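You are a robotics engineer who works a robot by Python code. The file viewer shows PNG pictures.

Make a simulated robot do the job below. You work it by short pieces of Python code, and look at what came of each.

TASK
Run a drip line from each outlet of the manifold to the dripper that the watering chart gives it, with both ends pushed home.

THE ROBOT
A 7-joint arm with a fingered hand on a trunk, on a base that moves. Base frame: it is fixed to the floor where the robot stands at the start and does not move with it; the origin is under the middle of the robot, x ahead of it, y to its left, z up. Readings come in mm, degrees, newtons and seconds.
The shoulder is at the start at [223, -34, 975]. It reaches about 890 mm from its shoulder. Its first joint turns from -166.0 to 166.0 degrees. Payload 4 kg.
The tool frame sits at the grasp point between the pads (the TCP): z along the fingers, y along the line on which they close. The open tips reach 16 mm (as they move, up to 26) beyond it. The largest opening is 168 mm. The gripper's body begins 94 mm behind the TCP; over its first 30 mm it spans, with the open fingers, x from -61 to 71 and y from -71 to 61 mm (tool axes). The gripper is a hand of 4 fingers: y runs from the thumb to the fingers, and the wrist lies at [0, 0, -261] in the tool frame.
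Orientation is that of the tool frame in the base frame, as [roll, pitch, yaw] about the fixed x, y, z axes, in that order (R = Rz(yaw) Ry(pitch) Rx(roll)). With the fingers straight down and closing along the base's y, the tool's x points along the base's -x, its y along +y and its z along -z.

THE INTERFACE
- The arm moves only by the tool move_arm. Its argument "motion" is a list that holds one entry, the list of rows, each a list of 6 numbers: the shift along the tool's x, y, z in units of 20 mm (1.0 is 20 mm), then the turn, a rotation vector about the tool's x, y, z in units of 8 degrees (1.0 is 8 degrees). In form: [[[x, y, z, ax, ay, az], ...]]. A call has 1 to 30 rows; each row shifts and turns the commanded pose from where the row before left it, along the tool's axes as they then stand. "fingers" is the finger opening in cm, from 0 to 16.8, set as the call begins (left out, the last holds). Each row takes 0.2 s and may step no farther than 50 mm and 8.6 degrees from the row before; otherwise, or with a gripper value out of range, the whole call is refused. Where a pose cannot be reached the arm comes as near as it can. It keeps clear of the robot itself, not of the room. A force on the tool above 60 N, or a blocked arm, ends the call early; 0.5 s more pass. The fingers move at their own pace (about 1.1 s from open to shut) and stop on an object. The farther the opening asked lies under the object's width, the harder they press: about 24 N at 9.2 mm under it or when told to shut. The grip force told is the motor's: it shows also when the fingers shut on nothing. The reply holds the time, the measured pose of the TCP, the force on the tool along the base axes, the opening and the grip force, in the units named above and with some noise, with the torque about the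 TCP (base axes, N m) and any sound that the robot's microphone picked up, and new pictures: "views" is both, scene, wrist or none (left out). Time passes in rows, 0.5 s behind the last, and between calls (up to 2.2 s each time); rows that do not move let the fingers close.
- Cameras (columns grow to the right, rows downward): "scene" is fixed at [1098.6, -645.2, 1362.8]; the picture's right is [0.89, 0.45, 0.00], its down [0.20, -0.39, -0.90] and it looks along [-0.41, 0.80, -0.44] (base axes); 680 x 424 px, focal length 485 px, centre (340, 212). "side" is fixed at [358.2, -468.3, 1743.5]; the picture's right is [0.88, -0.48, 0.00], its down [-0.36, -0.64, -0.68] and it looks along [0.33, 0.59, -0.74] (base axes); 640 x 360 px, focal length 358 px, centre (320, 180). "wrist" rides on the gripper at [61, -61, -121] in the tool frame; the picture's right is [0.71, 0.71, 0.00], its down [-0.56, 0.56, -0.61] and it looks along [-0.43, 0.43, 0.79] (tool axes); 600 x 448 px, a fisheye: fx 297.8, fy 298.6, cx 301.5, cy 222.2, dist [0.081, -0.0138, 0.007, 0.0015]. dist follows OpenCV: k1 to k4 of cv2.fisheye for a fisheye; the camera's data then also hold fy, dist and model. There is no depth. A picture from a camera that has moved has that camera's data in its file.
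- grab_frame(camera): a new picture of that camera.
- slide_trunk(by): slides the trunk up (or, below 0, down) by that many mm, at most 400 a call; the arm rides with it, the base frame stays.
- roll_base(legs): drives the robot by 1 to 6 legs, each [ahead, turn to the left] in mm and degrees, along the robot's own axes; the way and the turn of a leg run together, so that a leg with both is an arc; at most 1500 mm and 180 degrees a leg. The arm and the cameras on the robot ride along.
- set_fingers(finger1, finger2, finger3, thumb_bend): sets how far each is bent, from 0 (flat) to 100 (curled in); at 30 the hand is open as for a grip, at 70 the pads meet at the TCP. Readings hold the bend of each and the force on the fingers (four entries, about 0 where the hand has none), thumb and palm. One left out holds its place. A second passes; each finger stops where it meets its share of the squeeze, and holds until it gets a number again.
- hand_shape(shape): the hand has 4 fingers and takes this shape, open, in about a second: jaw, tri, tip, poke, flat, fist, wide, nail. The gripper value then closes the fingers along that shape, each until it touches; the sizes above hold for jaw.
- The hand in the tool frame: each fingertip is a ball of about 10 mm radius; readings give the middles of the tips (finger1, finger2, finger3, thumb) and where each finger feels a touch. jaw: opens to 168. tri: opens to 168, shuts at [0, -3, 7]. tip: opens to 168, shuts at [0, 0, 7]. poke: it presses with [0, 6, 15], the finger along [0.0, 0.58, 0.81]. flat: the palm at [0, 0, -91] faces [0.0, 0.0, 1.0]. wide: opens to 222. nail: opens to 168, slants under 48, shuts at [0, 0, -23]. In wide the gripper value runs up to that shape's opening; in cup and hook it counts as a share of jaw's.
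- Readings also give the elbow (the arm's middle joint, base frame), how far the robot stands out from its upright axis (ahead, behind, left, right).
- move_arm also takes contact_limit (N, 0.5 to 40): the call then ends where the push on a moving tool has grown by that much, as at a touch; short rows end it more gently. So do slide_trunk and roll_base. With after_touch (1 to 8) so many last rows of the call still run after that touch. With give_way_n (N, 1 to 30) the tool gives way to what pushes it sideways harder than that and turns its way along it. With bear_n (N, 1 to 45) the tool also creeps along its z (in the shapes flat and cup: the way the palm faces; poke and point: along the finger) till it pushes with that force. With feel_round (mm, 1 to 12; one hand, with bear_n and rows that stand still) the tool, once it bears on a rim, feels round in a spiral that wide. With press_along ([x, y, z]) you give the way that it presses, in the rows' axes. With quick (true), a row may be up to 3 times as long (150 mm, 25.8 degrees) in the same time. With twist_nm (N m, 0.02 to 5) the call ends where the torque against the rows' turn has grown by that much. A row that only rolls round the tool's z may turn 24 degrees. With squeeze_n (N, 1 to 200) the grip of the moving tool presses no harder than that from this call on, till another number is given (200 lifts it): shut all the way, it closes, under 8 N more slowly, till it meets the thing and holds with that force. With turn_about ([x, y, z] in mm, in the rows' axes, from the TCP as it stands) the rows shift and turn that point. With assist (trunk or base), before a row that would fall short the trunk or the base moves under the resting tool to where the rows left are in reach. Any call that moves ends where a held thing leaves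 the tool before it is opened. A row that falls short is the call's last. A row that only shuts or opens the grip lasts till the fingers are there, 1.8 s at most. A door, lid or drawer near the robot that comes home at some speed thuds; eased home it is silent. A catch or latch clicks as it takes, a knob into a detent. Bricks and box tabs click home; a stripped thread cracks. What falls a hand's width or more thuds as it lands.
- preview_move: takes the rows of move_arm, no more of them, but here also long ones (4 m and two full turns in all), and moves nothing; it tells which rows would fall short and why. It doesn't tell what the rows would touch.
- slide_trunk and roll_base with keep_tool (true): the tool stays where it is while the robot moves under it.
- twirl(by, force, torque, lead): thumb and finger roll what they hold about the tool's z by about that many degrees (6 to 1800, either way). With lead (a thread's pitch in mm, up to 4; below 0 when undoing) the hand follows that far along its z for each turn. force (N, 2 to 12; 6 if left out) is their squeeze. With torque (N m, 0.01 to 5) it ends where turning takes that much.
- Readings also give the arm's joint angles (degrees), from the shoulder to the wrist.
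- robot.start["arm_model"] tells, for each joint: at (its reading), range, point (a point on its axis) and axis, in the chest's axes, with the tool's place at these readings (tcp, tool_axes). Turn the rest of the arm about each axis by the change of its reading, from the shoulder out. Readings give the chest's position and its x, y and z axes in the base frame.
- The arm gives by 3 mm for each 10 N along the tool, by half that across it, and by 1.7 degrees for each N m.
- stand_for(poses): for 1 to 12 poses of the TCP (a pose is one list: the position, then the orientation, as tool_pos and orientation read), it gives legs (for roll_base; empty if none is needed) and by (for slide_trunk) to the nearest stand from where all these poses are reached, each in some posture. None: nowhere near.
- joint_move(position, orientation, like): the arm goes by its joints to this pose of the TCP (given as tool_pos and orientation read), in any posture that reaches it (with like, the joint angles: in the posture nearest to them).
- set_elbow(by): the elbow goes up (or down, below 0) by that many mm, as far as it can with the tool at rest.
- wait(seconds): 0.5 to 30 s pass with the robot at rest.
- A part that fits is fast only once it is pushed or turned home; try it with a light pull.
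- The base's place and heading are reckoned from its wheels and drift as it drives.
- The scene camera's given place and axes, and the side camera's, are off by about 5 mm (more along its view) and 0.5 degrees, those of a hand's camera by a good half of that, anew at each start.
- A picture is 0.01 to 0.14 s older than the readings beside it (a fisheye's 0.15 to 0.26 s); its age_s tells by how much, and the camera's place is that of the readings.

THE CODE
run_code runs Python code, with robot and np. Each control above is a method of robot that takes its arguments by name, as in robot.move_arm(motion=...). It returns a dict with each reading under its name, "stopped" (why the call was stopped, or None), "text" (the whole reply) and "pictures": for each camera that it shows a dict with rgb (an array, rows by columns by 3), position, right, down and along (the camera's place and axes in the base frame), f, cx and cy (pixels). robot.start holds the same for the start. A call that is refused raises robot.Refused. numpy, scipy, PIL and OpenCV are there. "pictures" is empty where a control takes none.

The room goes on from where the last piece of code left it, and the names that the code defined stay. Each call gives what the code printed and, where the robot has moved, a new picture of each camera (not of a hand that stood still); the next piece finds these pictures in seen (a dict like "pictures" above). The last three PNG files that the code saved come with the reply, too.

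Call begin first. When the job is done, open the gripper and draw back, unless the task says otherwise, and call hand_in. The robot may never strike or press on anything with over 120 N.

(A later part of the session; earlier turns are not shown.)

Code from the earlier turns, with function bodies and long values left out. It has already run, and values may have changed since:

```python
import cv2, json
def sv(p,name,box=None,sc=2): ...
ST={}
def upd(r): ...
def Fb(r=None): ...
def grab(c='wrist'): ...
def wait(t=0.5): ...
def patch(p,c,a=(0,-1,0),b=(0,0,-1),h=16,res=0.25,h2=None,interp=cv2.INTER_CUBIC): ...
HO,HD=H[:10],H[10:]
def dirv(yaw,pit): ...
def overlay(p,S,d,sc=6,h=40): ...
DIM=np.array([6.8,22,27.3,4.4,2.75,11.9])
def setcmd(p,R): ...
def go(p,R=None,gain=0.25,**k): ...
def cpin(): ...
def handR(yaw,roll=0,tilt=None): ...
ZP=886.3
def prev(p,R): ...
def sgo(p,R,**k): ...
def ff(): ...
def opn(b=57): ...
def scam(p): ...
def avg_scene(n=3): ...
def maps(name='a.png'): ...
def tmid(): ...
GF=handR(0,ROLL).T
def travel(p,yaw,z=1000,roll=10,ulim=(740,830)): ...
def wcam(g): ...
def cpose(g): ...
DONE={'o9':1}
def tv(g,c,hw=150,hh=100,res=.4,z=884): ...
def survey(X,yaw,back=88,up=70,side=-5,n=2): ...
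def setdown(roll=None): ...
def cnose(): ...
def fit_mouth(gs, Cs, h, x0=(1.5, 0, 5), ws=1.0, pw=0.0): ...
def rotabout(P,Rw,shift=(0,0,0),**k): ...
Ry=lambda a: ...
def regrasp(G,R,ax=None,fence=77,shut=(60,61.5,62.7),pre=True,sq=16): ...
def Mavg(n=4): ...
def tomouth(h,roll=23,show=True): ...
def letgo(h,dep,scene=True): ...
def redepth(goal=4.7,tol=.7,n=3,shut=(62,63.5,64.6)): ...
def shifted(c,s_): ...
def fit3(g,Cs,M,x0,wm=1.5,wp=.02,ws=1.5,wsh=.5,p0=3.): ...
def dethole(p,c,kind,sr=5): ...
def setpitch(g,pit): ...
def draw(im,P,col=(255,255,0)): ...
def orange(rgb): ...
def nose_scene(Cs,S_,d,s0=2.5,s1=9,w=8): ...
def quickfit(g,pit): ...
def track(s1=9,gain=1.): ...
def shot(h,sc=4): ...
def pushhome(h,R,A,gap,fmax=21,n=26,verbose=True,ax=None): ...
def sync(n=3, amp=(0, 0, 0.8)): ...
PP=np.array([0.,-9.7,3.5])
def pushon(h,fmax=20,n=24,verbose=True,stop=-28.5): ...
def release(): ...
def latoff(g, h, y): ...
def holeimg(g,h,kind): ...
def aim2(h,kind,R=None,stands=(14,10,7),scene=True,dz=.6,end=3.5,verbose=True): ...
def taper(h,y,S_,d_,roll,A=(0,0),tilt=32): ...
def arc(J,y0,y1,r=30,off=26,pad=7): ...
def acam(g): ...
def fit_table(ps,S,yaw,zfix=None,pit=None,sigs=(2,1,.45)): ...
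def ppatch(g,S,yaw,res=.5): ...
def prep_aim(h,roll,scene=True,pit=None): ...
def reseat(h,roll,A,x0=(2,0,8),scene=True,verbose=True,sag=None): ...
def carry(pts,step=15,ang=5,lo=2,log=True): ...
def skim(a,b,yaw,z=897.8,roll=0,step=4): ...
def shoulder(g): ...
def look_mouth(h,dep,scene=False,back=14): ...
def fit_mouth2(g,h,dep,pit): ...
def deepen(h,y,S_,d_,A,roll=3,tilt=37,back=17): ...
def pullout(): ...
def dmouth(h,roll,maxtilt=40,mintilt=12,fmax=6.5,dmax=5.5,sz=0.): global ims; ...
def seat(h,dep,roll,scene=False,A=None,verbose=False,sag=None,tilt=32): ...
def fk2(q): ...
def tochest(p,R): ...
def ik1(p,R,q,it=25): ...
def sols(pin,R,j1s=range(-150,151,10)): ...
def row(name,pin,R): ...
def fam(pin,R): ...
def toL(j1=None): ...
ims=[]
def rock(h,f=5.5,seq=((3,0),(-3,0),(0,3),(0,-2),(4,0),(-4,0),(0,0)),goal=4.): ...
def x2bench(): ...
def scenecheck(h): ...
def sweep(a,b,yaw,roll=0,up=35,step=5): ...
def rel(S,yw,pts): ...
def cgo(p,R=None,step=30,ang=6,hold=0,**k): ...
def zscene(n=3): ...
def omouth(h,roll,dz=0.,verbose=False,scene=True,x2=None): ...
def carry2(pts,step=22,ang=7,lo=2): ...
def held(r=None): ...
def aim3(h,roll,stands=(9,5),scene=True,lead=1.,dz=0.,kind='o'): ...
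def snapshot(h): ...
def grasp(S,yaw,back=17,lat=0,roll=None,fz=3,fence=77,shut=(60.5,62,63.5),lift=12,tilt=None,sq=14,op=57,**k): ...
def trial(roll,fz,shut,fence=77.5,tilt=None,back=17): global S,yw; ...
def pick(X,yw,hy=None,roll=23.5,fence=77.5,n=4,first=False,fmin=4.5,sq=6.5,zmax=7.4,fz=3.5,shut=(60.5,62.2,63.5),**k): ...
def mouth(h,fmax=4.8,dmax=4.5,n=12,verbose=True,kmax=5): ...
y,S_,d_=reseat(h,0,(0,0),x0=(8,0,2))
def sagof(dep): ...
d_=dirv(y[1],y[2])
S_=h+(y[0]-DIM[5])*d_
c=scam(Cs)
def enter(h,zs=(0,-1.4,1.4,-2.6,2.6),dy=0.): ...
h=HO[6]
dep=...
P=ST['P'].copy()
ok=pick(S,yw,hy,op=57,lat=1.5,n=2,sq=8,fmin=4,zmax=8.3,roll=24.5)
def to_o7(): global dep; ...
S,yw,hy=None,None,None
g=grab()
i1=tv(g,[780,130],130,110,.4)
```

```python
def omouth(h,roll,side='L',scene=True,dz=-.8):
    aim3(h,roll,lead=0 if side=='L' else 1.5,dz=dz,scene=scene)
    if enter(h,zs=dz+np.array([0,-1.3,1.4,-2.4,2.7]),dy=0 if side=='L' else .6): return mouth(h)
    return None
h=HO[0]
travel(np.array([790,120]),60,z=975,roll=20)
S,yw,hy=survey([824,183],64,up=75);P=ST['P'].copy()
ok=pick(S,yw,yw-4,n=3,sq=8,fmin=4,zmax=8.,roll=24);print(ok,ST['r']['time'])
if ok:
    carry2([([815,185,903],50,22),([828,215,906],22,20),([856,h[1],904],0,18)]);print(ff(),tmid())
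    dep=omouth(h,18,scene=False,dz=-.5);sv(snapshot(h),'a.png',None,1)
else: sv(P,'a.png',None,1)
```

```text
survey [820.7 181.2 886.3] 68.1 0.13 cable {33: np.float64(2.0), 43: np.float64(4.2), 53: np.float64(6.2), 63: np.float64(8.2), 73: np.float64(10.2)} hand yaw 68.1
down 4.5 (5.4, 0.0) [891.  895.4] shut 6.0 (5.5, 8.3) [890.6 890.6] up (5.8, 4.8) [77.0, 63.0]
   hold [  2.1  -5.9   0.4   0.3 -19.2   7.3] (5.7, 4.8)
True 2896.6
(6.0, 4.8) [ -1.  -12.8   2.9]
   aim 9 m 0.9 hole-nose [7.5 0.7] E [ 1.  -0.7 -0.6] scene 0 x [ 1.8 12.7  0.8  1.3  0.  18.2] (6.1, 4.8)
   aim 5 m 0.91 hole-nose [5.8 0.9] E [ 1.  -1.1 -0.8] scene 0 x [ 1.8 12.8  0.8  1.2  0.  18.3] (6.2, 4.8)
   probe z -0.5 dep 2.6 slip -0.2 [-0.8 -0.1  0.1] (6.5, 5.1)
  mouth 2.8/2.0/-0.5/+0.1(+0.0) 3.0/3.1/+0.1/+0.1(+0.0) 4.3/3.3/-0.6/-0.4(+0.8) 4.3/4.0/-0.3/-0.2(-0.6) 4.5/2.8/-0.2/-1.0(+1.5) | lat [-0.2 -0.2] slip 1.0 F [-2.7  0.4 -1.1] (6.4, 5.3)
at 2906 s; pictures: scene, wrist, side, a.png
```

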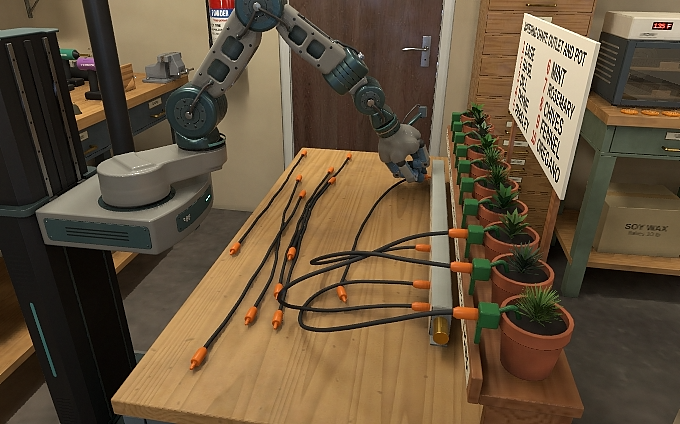

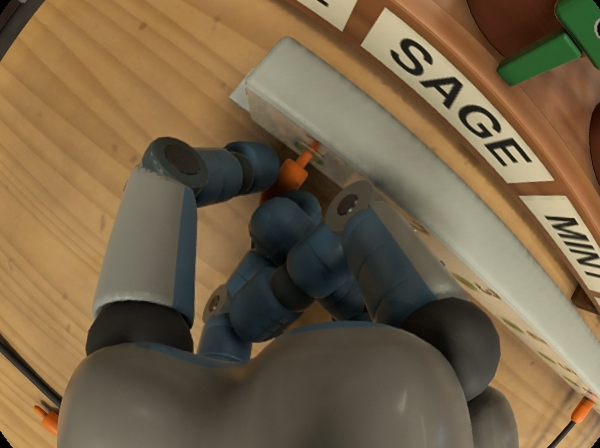

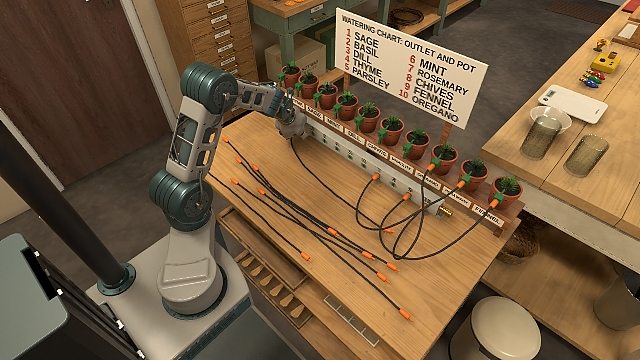

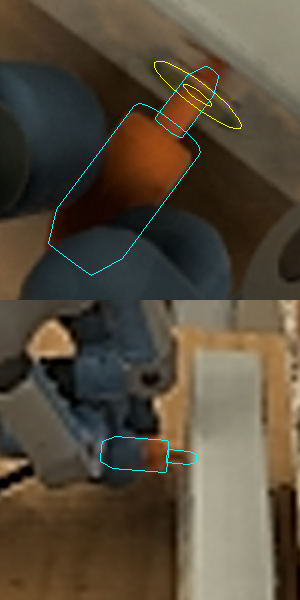

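```python
y,S_,d_=look_mouth(h,dep,back=9);ok=deepen(h,y,S_,d_,(0,-.2));print(ok,ff(),Fb())
c=scam(avg_scene(3))
ims_=[]
for j in (0,1,2,3,4,5,6):
    im=patch(c,HD[j],a=(1,0,0),b=(0,0,-1),h=25,h2=25,res=.25).copy();cv2.drawMarker(im,(100,100),(255,255,0),cv2.MARKER_CROSS,30,1);ims_.append(im)
for j in (7,):
    im=patch(c,HD[j],a=(1,0,0),b=(0,0,-1),h=25,h2=25,res=.25).copy();cv2.drawMarker(im,(100,100),(255,255,0),cv2.MARKER_CROSS,30,1);ims_.append(im)
sv(np.vstack([np.hstack(ims_[:4]),np.hstack(ims_[4:])]),'a.png',None,1)
```

```text
in mouth [ -1.2   8.8 -19.1] [ 2.3  7.2 10.  -1.3 -0.1]
   touch [ -0.6  -5.8   3.2   0.7 -18.6   6. ] (12.8, 13.1) [-0.3  1.   0.8]
   touch None (0.0, 0.1) [-0.2  0.4  0.6]
Traceback (most recent call last):
  File "code210", line 1, in <module>
    y,S_,d_=look_mouth(h,dep,back=9);ok=deepen(h,y,S_,d_,(0,-.2));print(ok,ff(),Fb())
                                        ~~~~~~^^^^^^^^^^^^^^^^^^^
  File "code158", line 39, in deepen
    return redepth(goal=4.7,tol=.8)
  File "code116", line 5, in redepth
    dz=goal-M[5];opn(60);cgo(ST['cp']+ST['cR']@[0,1.,0],hold=0);cgo(ST['cp']+ST['cR']@[.5*dz*0,-1.,-dz],hold=1)
            ~^^^
TypeError: 'NoneType' object is not subscriptable
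at 2933 s; pictures: scene, wrist, side
```

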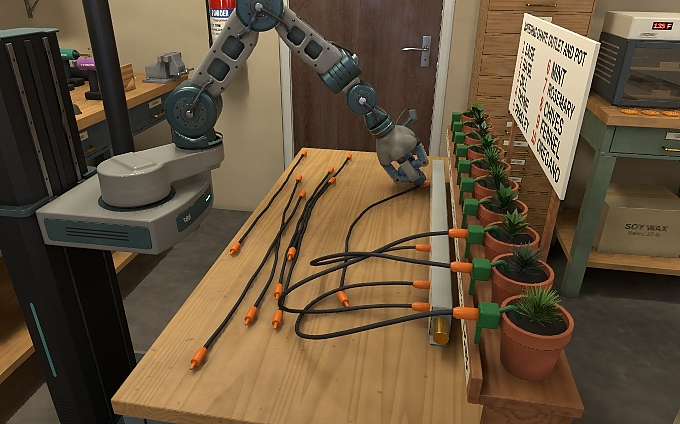

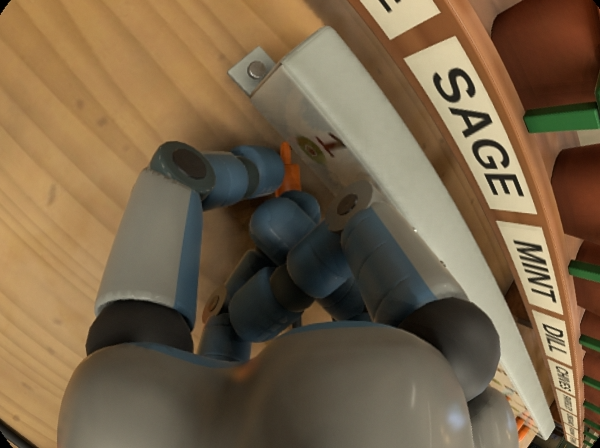

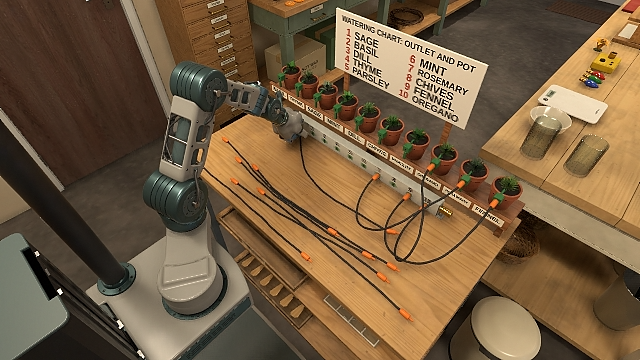

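```python
def nudge(f=5.5,n=4):
    for i in range(n):
        F=Fb()
        if -F[0]>f-.8: break
        cgo(ST['cp']+[min(1.6,(f+F[0])*.45),0,[.6,-.6][i%2]],hold=2)
    F=Fb();cgo(ST['cp']+[min(0,F[0]+1.5)*.4,0,0],hold=1);return F
def redepth(goal=4.7,tol=.7,n=3,shut=(62,63.5,64.6)):
    for i in range(n):
        M=Mavg(4 if i==0 else 3);print('   touch',M,ff(),Fb())
        if M is None: return False
        if abs(M[5]-goal)<tol: return True
        dz=goal-M[5];F=nudge();print('   nudged',F);opn(60);cgo(ST['cp']+ST['cR']@[0,1.,0]+[-1.5,0,0],hold=0);cgo(ST['cp']+ST['cR']@[0,-1.,-dz],hold=1)
        for b in shut: upd(robot.set_fingers(thumb_bend=b))
        wait(1)
    print('   touch',Mavg(4),ff(),Fb());return False
opn(57);go(ST['cp']+[-10,0,45])
sgo([815,170,965],handR(25,20));wait(.5);g=grab();sv(tv(g,[840,190],100,75,.3),'a.png',None,1)
```

```text
at 2938 s; pictures: scene, wrist, side, a.png
```

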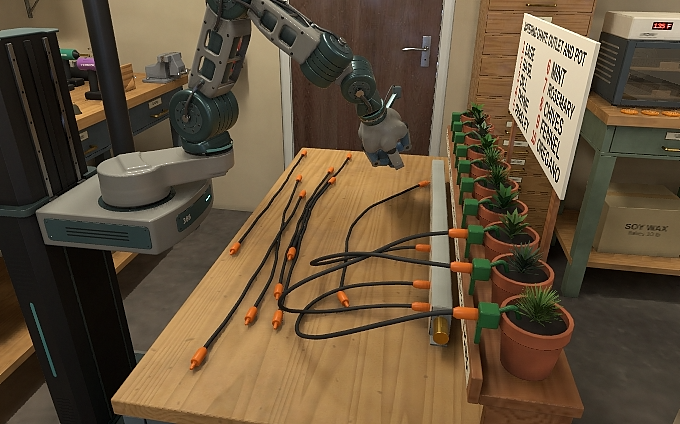

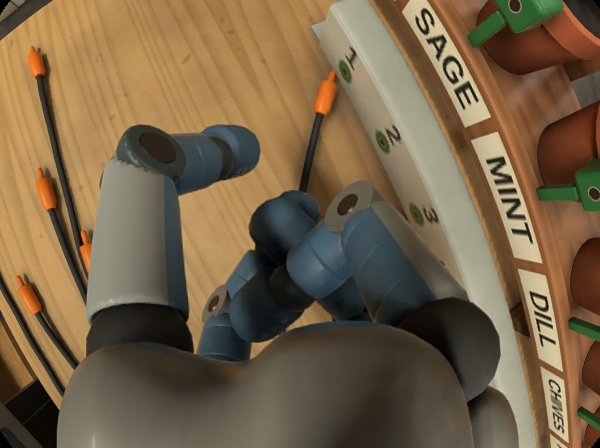

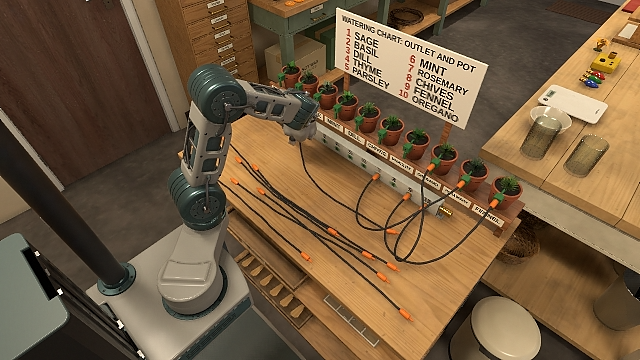

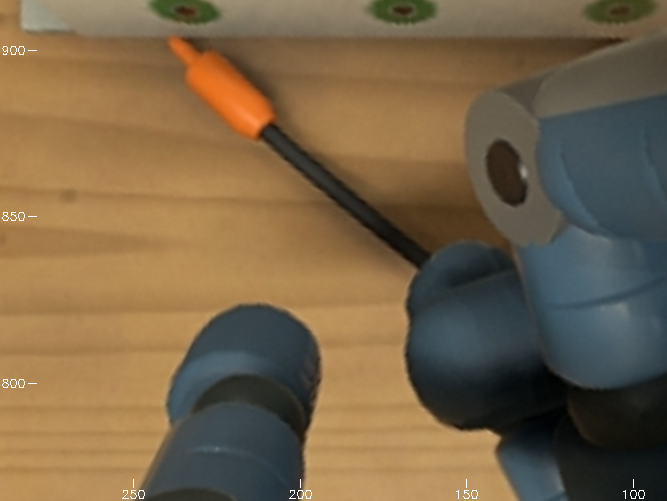

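```python
sweep([838,132],[[800,128],[742,120]],0)
S,yw,hy=survey([835,195],35,up=70);sv(ST['P'],'a.png',None,1)
```

```text
thumb z 891.9 891.1
Traceback (most recent call last):
  File "code212", line 2, in <module>
    S,yw,hy=survey([835,195],35,up=70);sv(ST['P'],'a.png',None,1)
            ~~~~~~^^^^^^^^^^^^^^^^^^^^
  File "code92", line 15, in survey
    x,e=fit_table([g],b[1]+11*d,yaw,zfix=ZP,sigs=(3,1.5,.45));dd=np.linalg.norm(x[:2]-X[:2]);dy=abs(x[3]-yaw);X,yaw=x[:3],x[3]
                      ~^^^
TypeError: 'NoneType' object is not subscriptable
at 2951 s; pictures: scene, wrist, side
```

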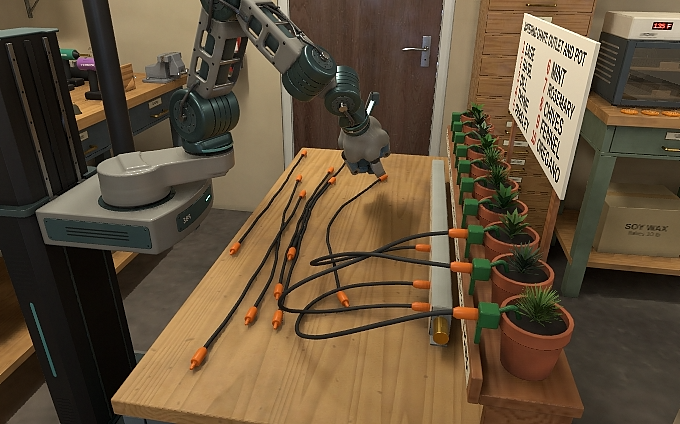

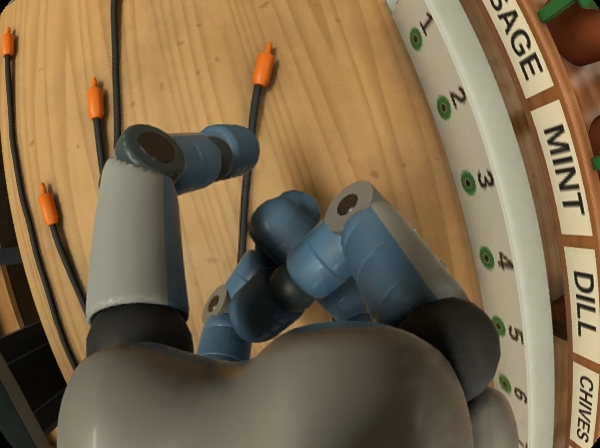

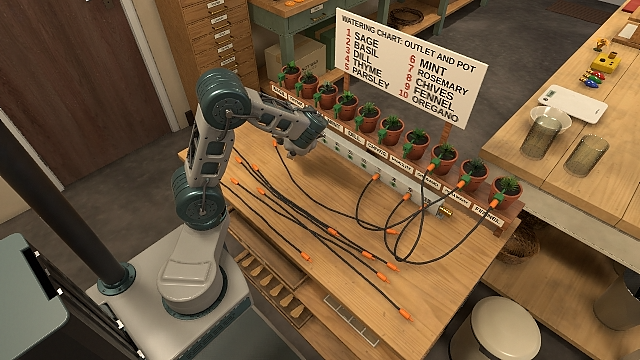

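```python
def blobs(g,c,hw=200,hh=150):
    im=patch(wcam(g) if g['name']=='wrist' else g,[c[0],c[1],ZP],a=(0,-1,0),b=(-1,0,0),h=hw,h2=hh,res=.5);O=(orange(im)>.5*np.percentile(orange(im),99.95)).astype(np.uint8)
    n,lab,st,ce=cv2.connectedComponentsWithStats(O);out=[]
    for i in range(1,n):
        if st[i,4]<400: continue
        yy,xx=np.nonzero(lab==i);Q=np.c_[c[0]+hh-yy*.5,c[1]+hw-xx*.5];m=Q.mean(0);w,V=np.linalg.eigh(np.cov(Q.T));d=V[:,1]
        if (((Q-m)@d)**3).mean()<0: d=-d
        out.append((m+12.5*d,np.degrees(np.arctan2(d[1],d[0])),st[i,4]))
    return out
wait(.5);g=grab();bl=blobs(g,[760,220]);print(bl)
X,yaw,_=min(bl,key=lambda b:np.linalg.norm(b[0]-[790,255]))
S,yw,hy=survey(X,yaw,up=70);P=ST['P'].copy()
ok=pick(S,yw,hy-2,n=3,sq=8,fmin=4,zmax=8.,roll=24);print(ok,ST['r']['time'])
if ok:
    c=cpin();carry2([([c[0]+12,c[1],903],45,22),([830,232,906],20,20),([856,h[1],904],0,18)]);print(ff(),tmid())
    dep=omouth(h,18,scene=False,dz=-.5);sv(snapshot(h),'a.png',None,1)
else: sv(P,'a.png',None,1)
```

```text
[(array([779.4, 256.9]), np.float64(63.837152313405376), np.int32(1383)), (array([641. , 279.8]), np.float64(87.68311419552917), np.int32(1490))]
survey [777.5 255.4 886.3] 63.0 0.15 cable {33: np.float64(-0.5), 43: np.float64(-1.8), 53: np.float64(-3.5), 63: np.float64(-5.2), 73: np.float64(-6.5)} hand yaw 68.1
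down 2.7 (3.2, 0.0) [890.  896.1] shut 3.5 (5.0, 4.4) [889.8 890.6] up (3.3, 2.7) [76.0, 63.0]
   hold [  1.3  -6.1   3.3   0.  -19.    6.9] (6.5, 6.1)
True 2968.5
(7.4, 6.2) [ -0.6 -12.6   4.8]
   aim 9 m -1 hole-nose [ 6.6 -3.9] E [ 0.5 -0.3 -0.1] scene 0 x [ 2.5 13.  -0.5  0.9  0.  17. ] (7.1, 6.2)
   aim 5 m -1 hole-nose [7.1 0.7] E [ 0.4 -0.5 -0.1] scene 0 x [ 2.5 12.9 -0.5  1.3  0.  16.9] (7.2, 6.3)
   probe z -0.5 dep 2.5 slip -0.4 [-1.4 -0.1 -0.3] (7.2, 6.4)
  mouth 3.7/2.6/+0.7/+0.5(+0.0) 4.2/3.4/+0.1/+0.2(+0.0) 4.3/3.6/-0.8/-0.5(+0.8) 5.1/4.0/+0.1/+0.6(-0.6) | lat [ 0.5 -1.1] slip -0.0 F [-4.   0.1  0.6] (7.5, 6.7)
at 2977 s; pictures: scene, wrist, side, a.png
```

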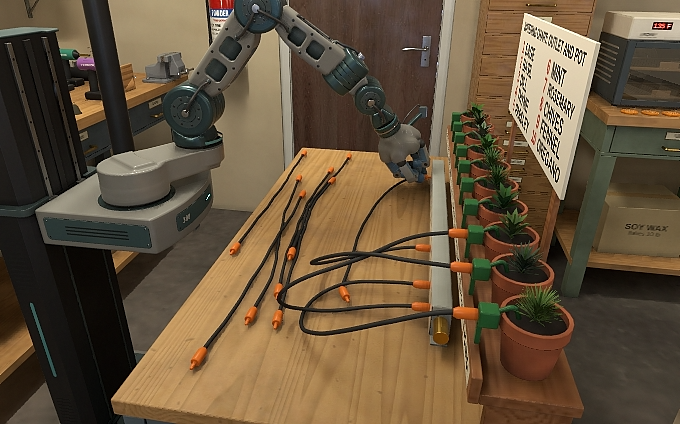

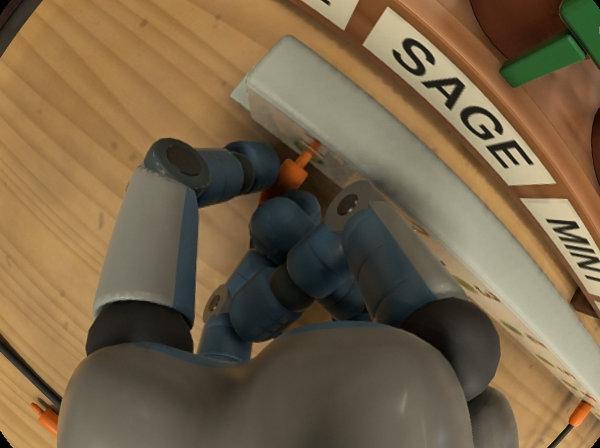

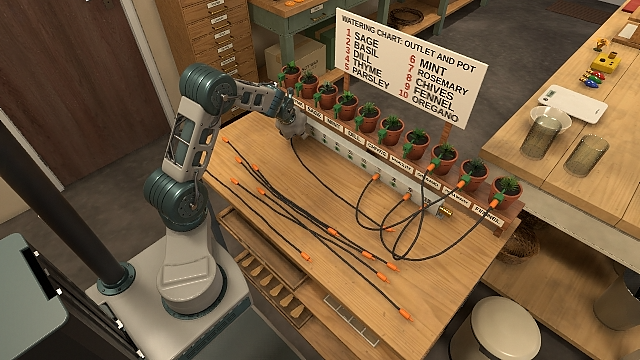

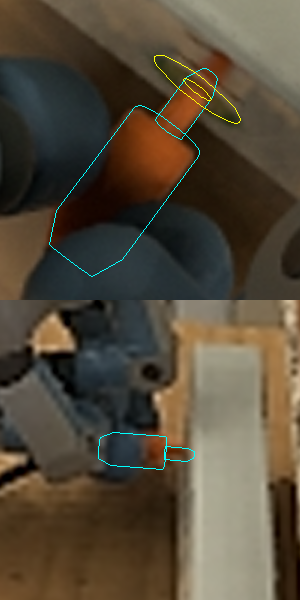

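```python
dep=mouth(h,fmax=5.5,dmax=6.8,kmax=6)
y,S_,d_=look_mouth(h,dep-1.5,back=9);i0=ST['ims'][-1];ok=deepen(h,y,S_,d_,(0,-.8));print(ok,ff(),Fb())
c=scam(avg_scene(3))
ims_=[]
for j in range(8):
    im=patch(c,HD[j],a=(1,0,0),b=(0,0,-1),h=25,h2=25,res=.25).copy();cv2.drawMarker(im,(100,100),(255,255,0),cv2.MARKER_CROSS,30,1);ims_.append(im)
sv(np.hstack([np.vstack([np.hstack(ims_[:4]),np.hstack(ims_[4:])]),cv2.resize(i0,(ims_[0].shape[0]*2,)*2)]),'a.png',None,1)
```

```text
mouth 5.0/3.8/-0.7/-0.5(+0.8) 5.2/5.3/-0.6/+1.3(-0.6) 5.4/5.8/-0.5/+0.2(+1.5) 5.3/5.8/-0.3/+2.8(-1.2) 5.9/4.0/+0.2/-0.3(+2.0) 5.9/6.0/+0.0/+1.0(+0.0) | lat [ 0.1 -1.1] slip 1.0 F [-6.  0.  1.] (8.3, 7.4)
  in mouth [ -0.5   5.3 -33.5] [ 6.3  4.4 10.  -2.4  1.3]
   touch [ -1.5  -7.1  -6.    2.1 -20.1   1.6] (11.8, 12.4) [-0.2  1.5  0.2]
   nudged [-5.3  0.7  0. ]
   touch [ -0.1  -6.1  -4.8   1.8 -18.    5.8] (6.8, 8.1) [-1.9  2.3  0. ]
   nudged [-4.9  1.7  0.5]
   touch [  1.   -6.7  -3.3   1.6 -19.7   3.8] (12.7, 11.5) [-1.3  0.  -0.1]
   nudged [-6.4 -0.8 -0.1]
   touch [  0.1  -7.3  -2.8   2.  -19.8   4. ] (10.4, 10.2) [-1.   0.6 -0.2]
False (10.4, 10.2) [-1.   0.6 -0.2]
at 3033 s; pictures: scene, wrist, side, a.png
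```

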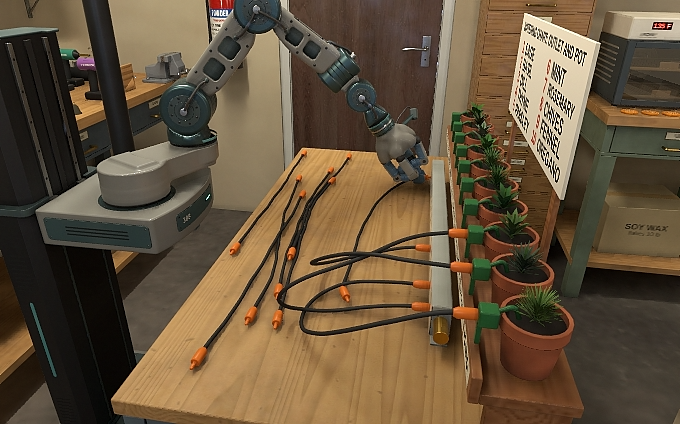

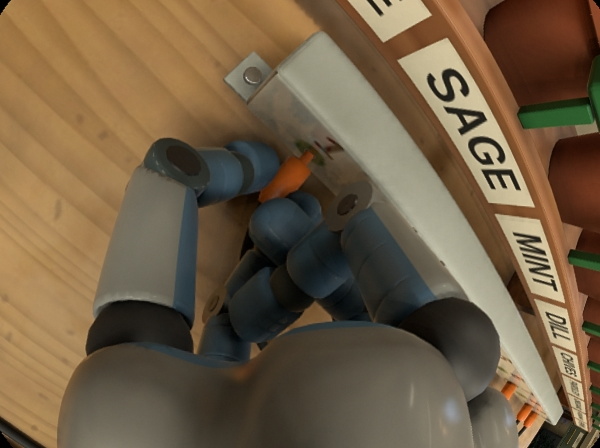

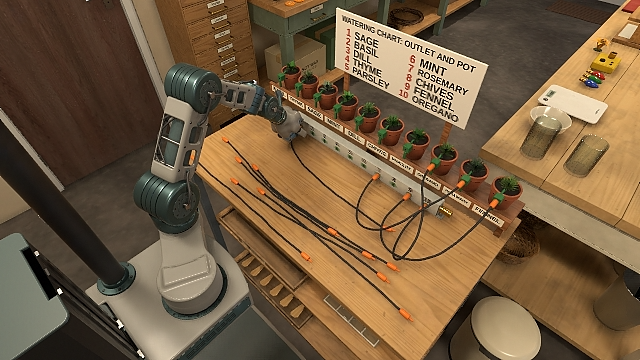

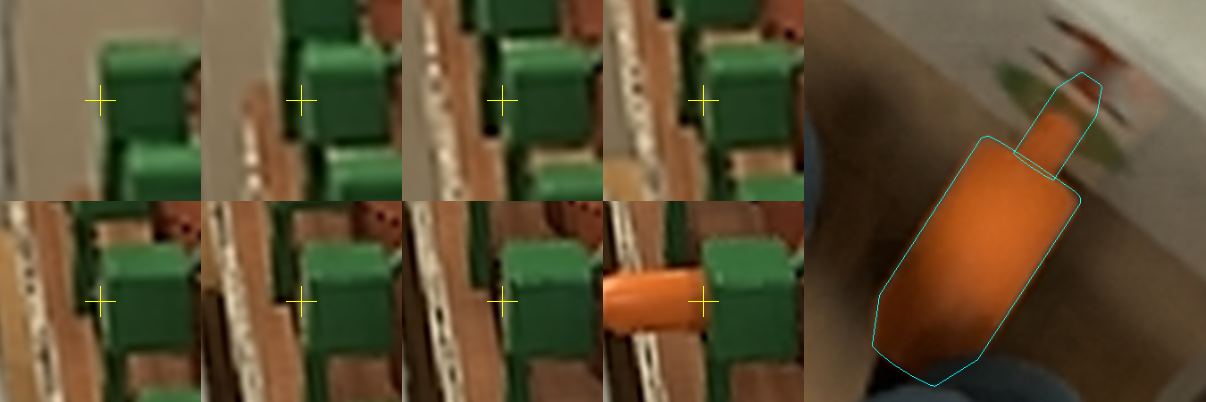

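```python
def look_mouth(h,dep,scene=False,back=14):
    F=Fb();cgo(ST['cp']+[min(0,F[0]*.25),0,0],hold=1);opn(57);cgo(ST['cp']+ST['cR']@[0,2,0]);r=cgo(ST['cp']+[-back,0,0]+ST['cR']@[0,1,-4],step=5,hold=2)
    if r['stopped']: setcmd(ST['p']-ST['E'],ST['R'])
    g=grab();y,S_,d_,ims=fit_mouth2(g,h,max(dep,1),sagof(dep));y,S_,d_,ims=fit_mouth2(g,h,y[0],sagof((y[0]+dep)/2))
    print('  in mouth',y);ST['ims']=ST.get('ims',[])[-2:]+ims[:1];ST['gm']=g;return y,S_,d_
hd=HD[1];print(prev([845,400,1015],handR(25,10,32)),prev(hd+[-20,0,0],handR(0,8,32)))
pullout()
carry2([([858,238,940],12,5,35),([850,300,985],22,8,33),([845,400,1015],25,10,32),([865,335,1025],10,8,32),([890,hd[1],1019],0,8,32)],step=25,ang=7)
print(ff(),tmid(),Fb());h=hd
dep=dmouth(h,8);print(dep)
sv(np.hstack(ims),'a.png',None,1)
```

```text
every row is in reach every row is in reach
  out [ 1.2 13.2  5.1 -0.2 -2.  19. ] (11.1, 9.9)
(10.9, 9.7) [  0.7 -13.6   1.1] [-0.5  0.  -1.2]
  x [ 1.1 12.7  4.7 -1.4  0.8 18.8] tilt 28.7 every row is in reach
  tip [-9.4 -0.6  0.8] [-0.1  2.7] pit 3.7 hole 0.25 [-0.  -0.4] (10.9, 9.7) [  1.2 -13.6   1.5]
  tip [-7.   0.4  0.2] [-0.4  1.5] pit 2.4 hole 0.27 [-0.2 -0.2] (10.8, 9.6) [  1.1 -13.7   0.9]
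  tip [-3.3  1.2 -2. ] [-0.1 -0.5] pit 0.6 hole 0.13 [-0.2  4.5] (11.0, 9.7) [  0.9 -13.9   1.4]
  mouth 1.5/0.7/+0.1/-0.6(+0.0) 2.3/2.0/+0.3/-0.7(+0.0) 4.5/2.5/-0.0/-0.7(+0.0) 5.1/3.7/+0.1/-0.9(+0.0) 5.7/3.9/+0.2/-0.5(+0.8) | lat [0.  0.3] slip -1.5 F [-3.5 -0.3 -0.8] (10.7, 10.2)
5.694356366839224
at 3048 s; pictures: scene, wrist, side, a.png
```

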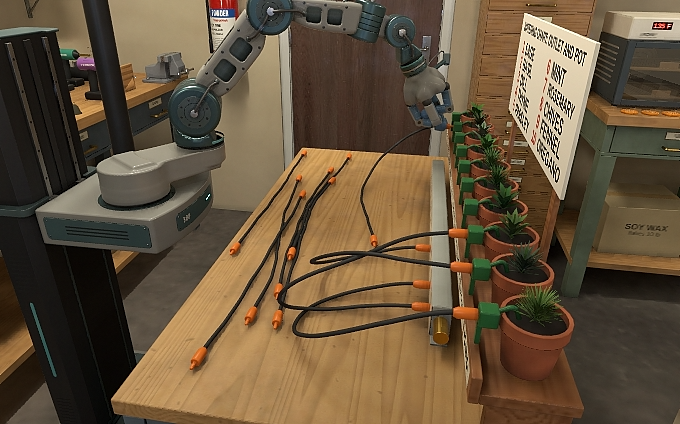

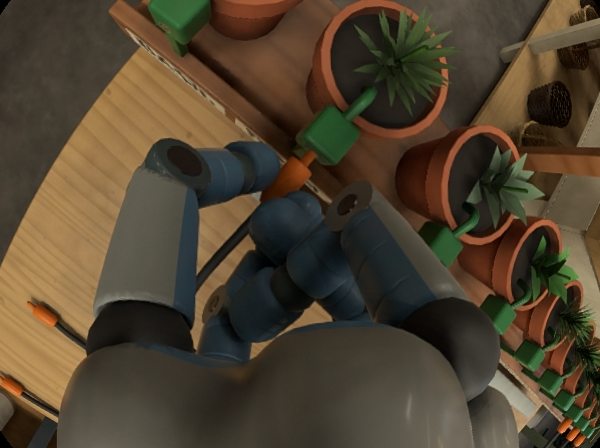

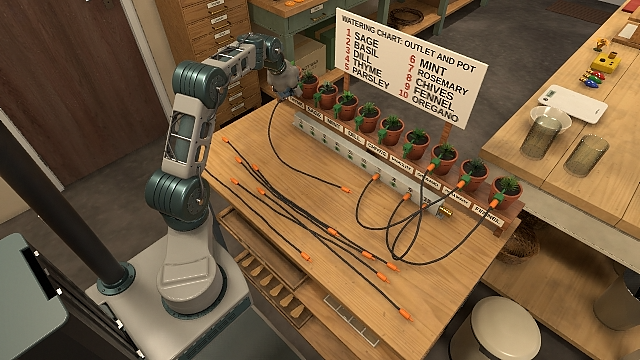

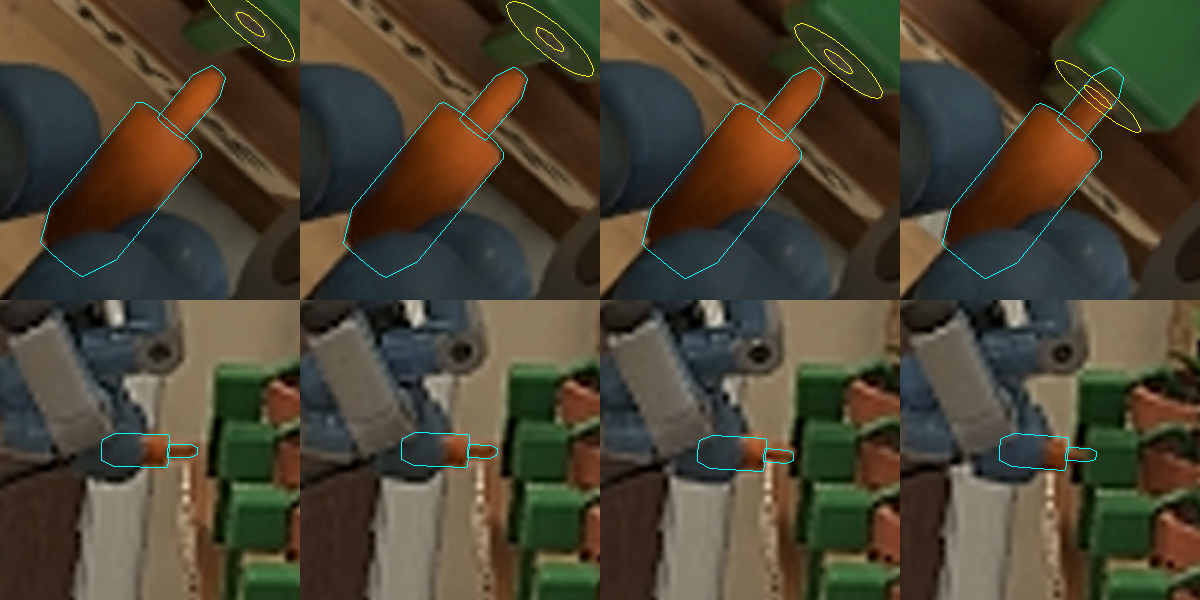

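```python
def seat(h,dep,roll,A=None,verbose=False,sag=None,tilt=32):
    A=(cnose()-h)[1:] if A is None else np.array(A,float);A=np.clip(A,-1.2,1.2);ST['A']=A
    y,S_,d_=look_mouth(h,dep)
    if sag is not None: y[2]=sag
    y[2]=np.clip(y[2],-6,9)*.8;d_=dirv(y[1],y[2]);S_=h+(y[0]-DIM[5])*d_
    if not taper(h,y,S_,d_,roll,A,tilt): print('no taper grip');return None
    L=pushon(h,fmax=21,verbose=verbose);g=grab();ST['ims']+=[overlay(wcam(g),h,dirv(0,0),5,45)];return L
def show2(): sv(np.hstack([cv2.resize(i,(400,400)) for i in ST['ims'][-2:]]),'a.png',None,1)
dep=mouth(h,fmax=6.5,dmax=7.5,kmax=5)
L=seat(h,dep-1,8,verbose=True);show2()
```

```text
mouth 5.8/3.1/+0.7/-1.2(+0.8) 6.4/3.0/+0.4/-0.3(-0.6) 6.3/4.8/+0.3/-0.2(+0.0) 6.8/5.1/+0.3/-0.9(+1.5) 6.9/5.6/+0.9/-0.1(-1.2) 7.4/4.7/+1.2/-2.2(+2.0) | lat [0.5 0.6] slip 1.4 F [-5.1  1.3 -0.9] (9.8, 9.6)
  in mouth [ 7.  -2.1  1.   0.4  0.3]
  gripped [-1.4  3.5  2.6] (5.2, 4.7) [[2.1, -4.2, 0.2], [1.9, -6.7, 6.6]]
  level -0.7 [-3.3  2.2  2.8] (4.8, 2.4) [[4.0, -4.0, 4.2], [2.6, -7.9, 8.6]]
   [-36.7   1.9   3.8] F [-5.   2.4  2.7] (5.7, 2.2) [ 3.9 -5.9  5.5] []
   [-35.    3.6   5.7] F [-7.4  1.9  3.8] (3.1, 6.5) [ 2.2 -5.4  5.1] []
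   [-32.    3.6   4.7] F [-6.4  3.3  3.9] (5.4, 6.1) [ 2.  -5.9  5.6] []
   [-28.5   4.9   5.2] F [-4.5  4.   5.3] (4.3, 7.4) [-0.8 -3.8  3.1] []
  travel guard
  end: at [-33.    3.5   4.9] F [-5.8  2.9  3.9] steps 4 from -36.7 touch [[-2.0, -0.5, -2.8], [0.5, -7.0, 9.1]] (4.3, 7.4)
at 3072 s; pictures: scene, wrist, side, a.png
```

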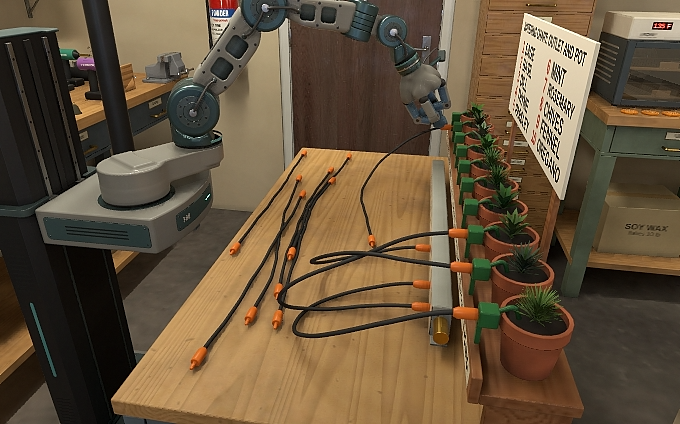

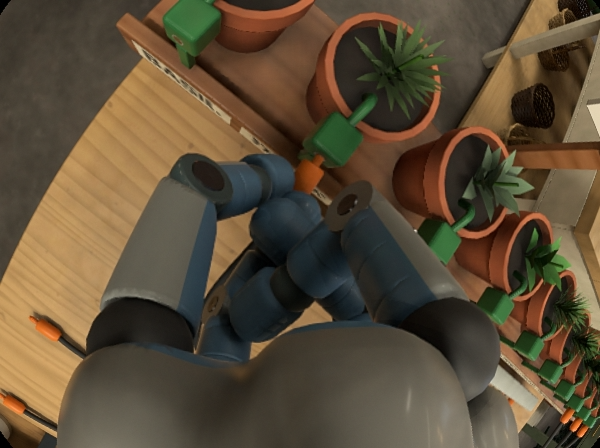

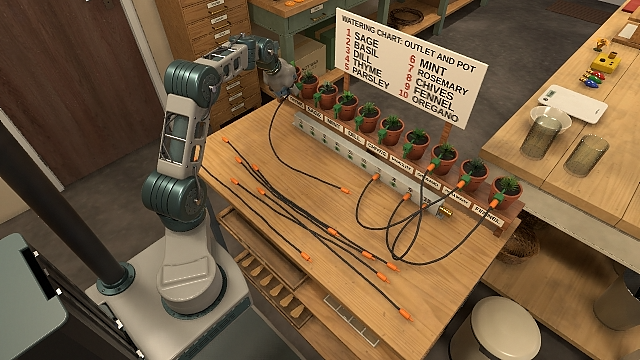

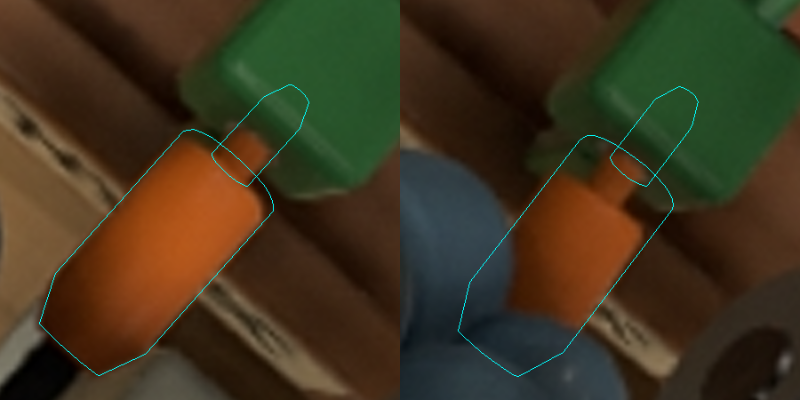

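```python
def sagof(dep): return float(np.clip(12-1.5*dep,1.5,10))
def Emeas():
    Es=[]
    for s_ in (.5,-.5):
        cgo(ST['cp']+[0,0,s_],hold=1);Es.append(ST['p']-ST['cp'])
    g=grab();Es.append(cpose(g)[0]-ST['cp']);ST['E']=np.mean(Es,0);return g
def look_mouth(h,dep,scene=False,back=14,opened=False):
    if not opened:
        F=Fb();cgo(ST['cp']+[min(0,F[0]*.25),0,0],hold=1);opn(57);cgo(ST['cp']+ST['cR']@[0,2,0]);r=cgo(ST['cp']+[-back,0,0]+ST['cR']@[0,1,-4],step=5)
        if r['stopped']: setcmd(ST['p']-ST['E'],ST['R'])
    g=Emeas();y,S_,d_,ims=fit_mouth2(g,h,max(dep,1),sagof(dep));y,S_,d_,ims=fit_mouth2(g,h,y[0],sagof((y[0]+dep)/2))
    print('  in mouth',y,'E',ST['E']);ST['ims']=ST.get('ims',[])[-2:]+ims[:1];ST['gm']=g;return y,S_,d_
def taper(h,y,S_,d_,roll,A=(0,0),tilt=32,dz=0.):
    R=handR(y[1]*.5,roll,tilt+max(y[2],0)*.4);E=ST['E'];A=np.r_[0,A]
    for k in range(4):
        G=S_-32*d_+A-E+[0,0,dz]
        upd(robot.set_fingers(finger3=77.5,thumb_bend=57))
        cgo(G-1.5*d_-R@(PP+[0,-3.5,0]),R,step=5,ang=4,squeeze_n=18);cgo(G-R@PP,R,step=3,hold=1)
        for b in (63,65.5,67,68): upd(robot.set_fingers(thumb_bend=b))
        M=Mavg(2);print('  gripped dz',dz,Fb(),ff(),M)
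        if M is None or min(ff())<2: cgo(ST['cp']+2*d_,hold=2);M=Mavg(1);print('  on',Fb(),ff(),M)
        if M is None or M[4]>-10.2: dz-=3
        elif M[2]<-5.5 and M[5]<3.2: dz+=3
        else: break
        F=Fb();cgo(ST['cp']+[min(0,F[0]*.3),0,0]);opn(57)
    else: return False
    M=(M[:3]+M[3:])/2;up=np.clip((GF.T@M)[2]-(GF.T@PP)[2],-3,6);off=ST['cR']@GF[:,2]*up*.8
    L=np.linalg.norm(S_-32*d_-h);T=h+[-L+1,0,0]+A-E-off*[0,1,1]
    R2=handR(0,roll,tilt);cgo(T-R2@PP,R2,step=2.5,ang=2,hold=2);print('  level',round(up,1),Fb(),ff(),ST['r']['touch'][2:])
    return min(ff())>1.5
def seat(h,dep,roll,A=(0,-.3),verbose=False,sag=None,tilt=32,again=False):
    if again:
        F=Fb();cgo(ST['cp']+[min(0,F[0]*.4),0,0],hold=1);opn(57);cgo(ST['cp']+ST['cR']@[0,2,0]);cgo(h+[-47,0,4]-ST['cR']@(PP+[0,-4,0]),step=5)
    y,S_,d_=look_mouth(h,dep,opened=again)
    if sag is not None: y[2]=sag
    y[2]=np.clip(y[2],-6,9)*.85;d_=dirv(y[1],y[2]);S_=h+(y[0]-DIM[5])*d_
    if not taper(h,y,S_,d_,roll,A,tilt): print('no taper grip');return None
    L=pushon(h,fmax=21,verbose=verbose);g=grab();ST['ims']+=[overlay(wcam(g),h,dirv(0,0),5,45)];return L
L=seat(h,6,8,verbose=True,again=True);show2()
```

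```text
in mouth [5.9 0.7 3.1 2.7 0.5] E [ 0.5 -1.7 -0.3]
  gripped dz 0.0 [-2.3  1.5 -0.1] (0.0, 6.3) None
  on [-6.7  0.9  0.2] (0.0, 7.9) None
  gripped dz -3.0 [-0.8 -0.2  0.1] (3.2, 3.2) [  4.6  -4.2  -4.2   6.2 -11.4   3. ]
  level 5.0 [-2.1 -0.2 -0.2] (3.6, 2.7) [[6.1, -3.2, -4.4], [6.3, -13.4, 3.3]]
   [-37.8   1.   -3.4] F [-5.3  0.1 -0.2] (4.0, 4.4) [ 5.4 -9.5  0.9] []
   [-36.5   1.   -5.3] F [-8.4  0.4  0.5] (5.5, 4.7) [ 5.8 -9.1  1.9] []
   [-34.5   0.7  -5.5] F [-10.3   0.1  -0. ] (8.7, 5.4) [ 5.8 -8.9 -1.3] []
   [-31.3   0.1  -4.1] F [-8.9  0.4  0. ] (7.0, 6.9) [ 6.1 -8.8 -0.4] []
   [-30.3   1.3  -4.1] F [-13.1  -1.   -1.4] (9.7, 7.4) [ 5.2 -8.5  0.1] []
   [-29.3   1.9  -3.9] F [-17.7  -3.6  -0.8] (13.8, 9.6) [ 5.2 -8.9  1.6] []
   [-29.2   1.4  -5. ] F [-19.   -2.3   0.8] (15.0, 9.8) [ 4.8 -8.8  1.4] []
   [-29.8   1.6  -5.5] F [-18.4  -0.7   0.1] (13.3, 10.8) [ 5.3 -8.8  1. ] []
   [-29.8   1.7  -5.3] F [-20.6  -2.7  -1.6] (14.9, 11.6) [ 5.  -8.6  1.2] []
   [-29.8   1.7  -5.4] F [-21.7  -2.9   0.2] (15.3, 11.4) [ 5.  -8.8  1.4] []
   [-29.6   1.7  -5.7] F [-21.5  -1.6   0.9] (14.3, 10.9) [ 5.2 -8.9  1.4] []
   [-28.   -0.5  -6.8] F [-19.9  -1.   -0.2] (7.9, 8.5) [ 4.1 -9.9 -1.2] []
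  travel guard
  end: at [-29.3   1.1  -5.8] F [-20.9  -2.1  -0.2] steps 12 from -37.8 touch [[3.6, -5.7, -5.7], [4.6, -14.1, 3.2]] (7.9, 8.5)
at 3108 s; pictures: scene, wrist, side, a.png
```

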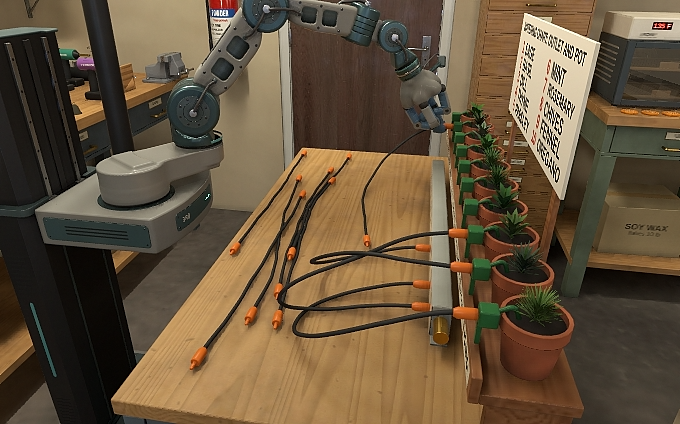

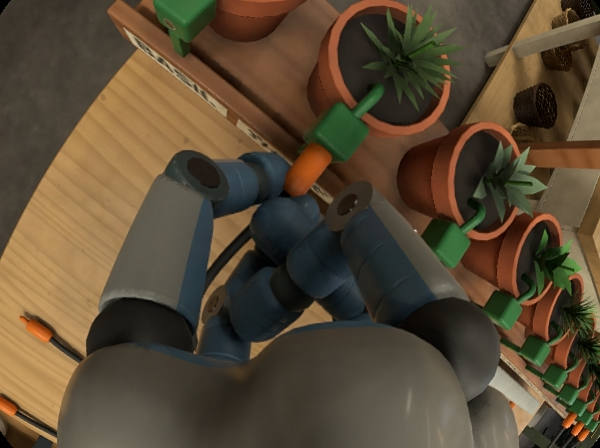

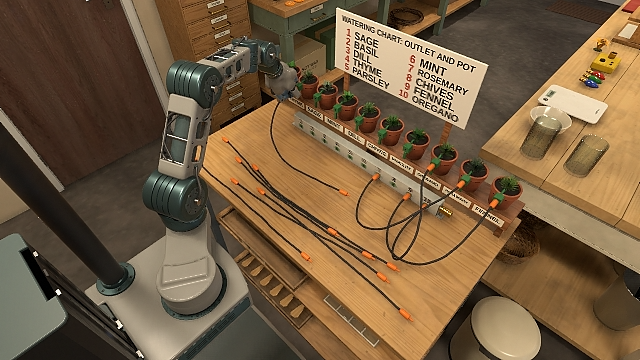

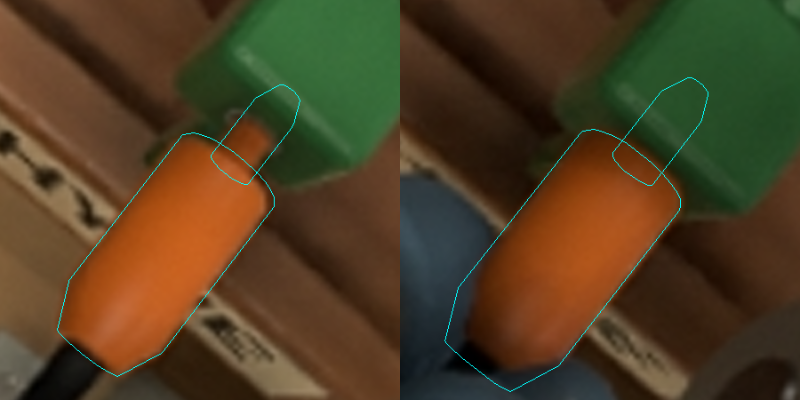

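```python
DONE['d2']=1
release();go(ST['cp']+[-25,0,40]);sgo([800,200,1090],handR(0,10))
c=scam(avg_scene(3));i0=overlay(c,HD[1],dirv(0,0),8,20)
Ss=grab('side');bl=blobs(Ss,[740,-80],150,100);print(bl)
sgo([740,60,1070],handR(-30,15));sgo([740,-10,1010],handR(-70,20));print(ST['r']['joint angles']);wait(.5);g=grab();print(blobs(g,[760,-90],100,80))
sv(tv(g,[760,-90],120,90,.4),'a.png',None,1);sv(i0,'b.png',None,1)
```

```text
[(array([ 786.6, -101.5]), np.float64(-86.32471179814354), np.int32(1768)), (array([ 653.6, -176.9]), np.float64(-90.26900172623449), np.int32(1280))]
[-66.4, 64.4, -3.6, 129.4, 25.5, 24.2, 151.9]
[(array([ 782.2, -107.3]), np.float64(-79.50061355542185), np.int32(1379))]
at 3119 s; pictures: scene, wrist, side, a.png, b.png
```

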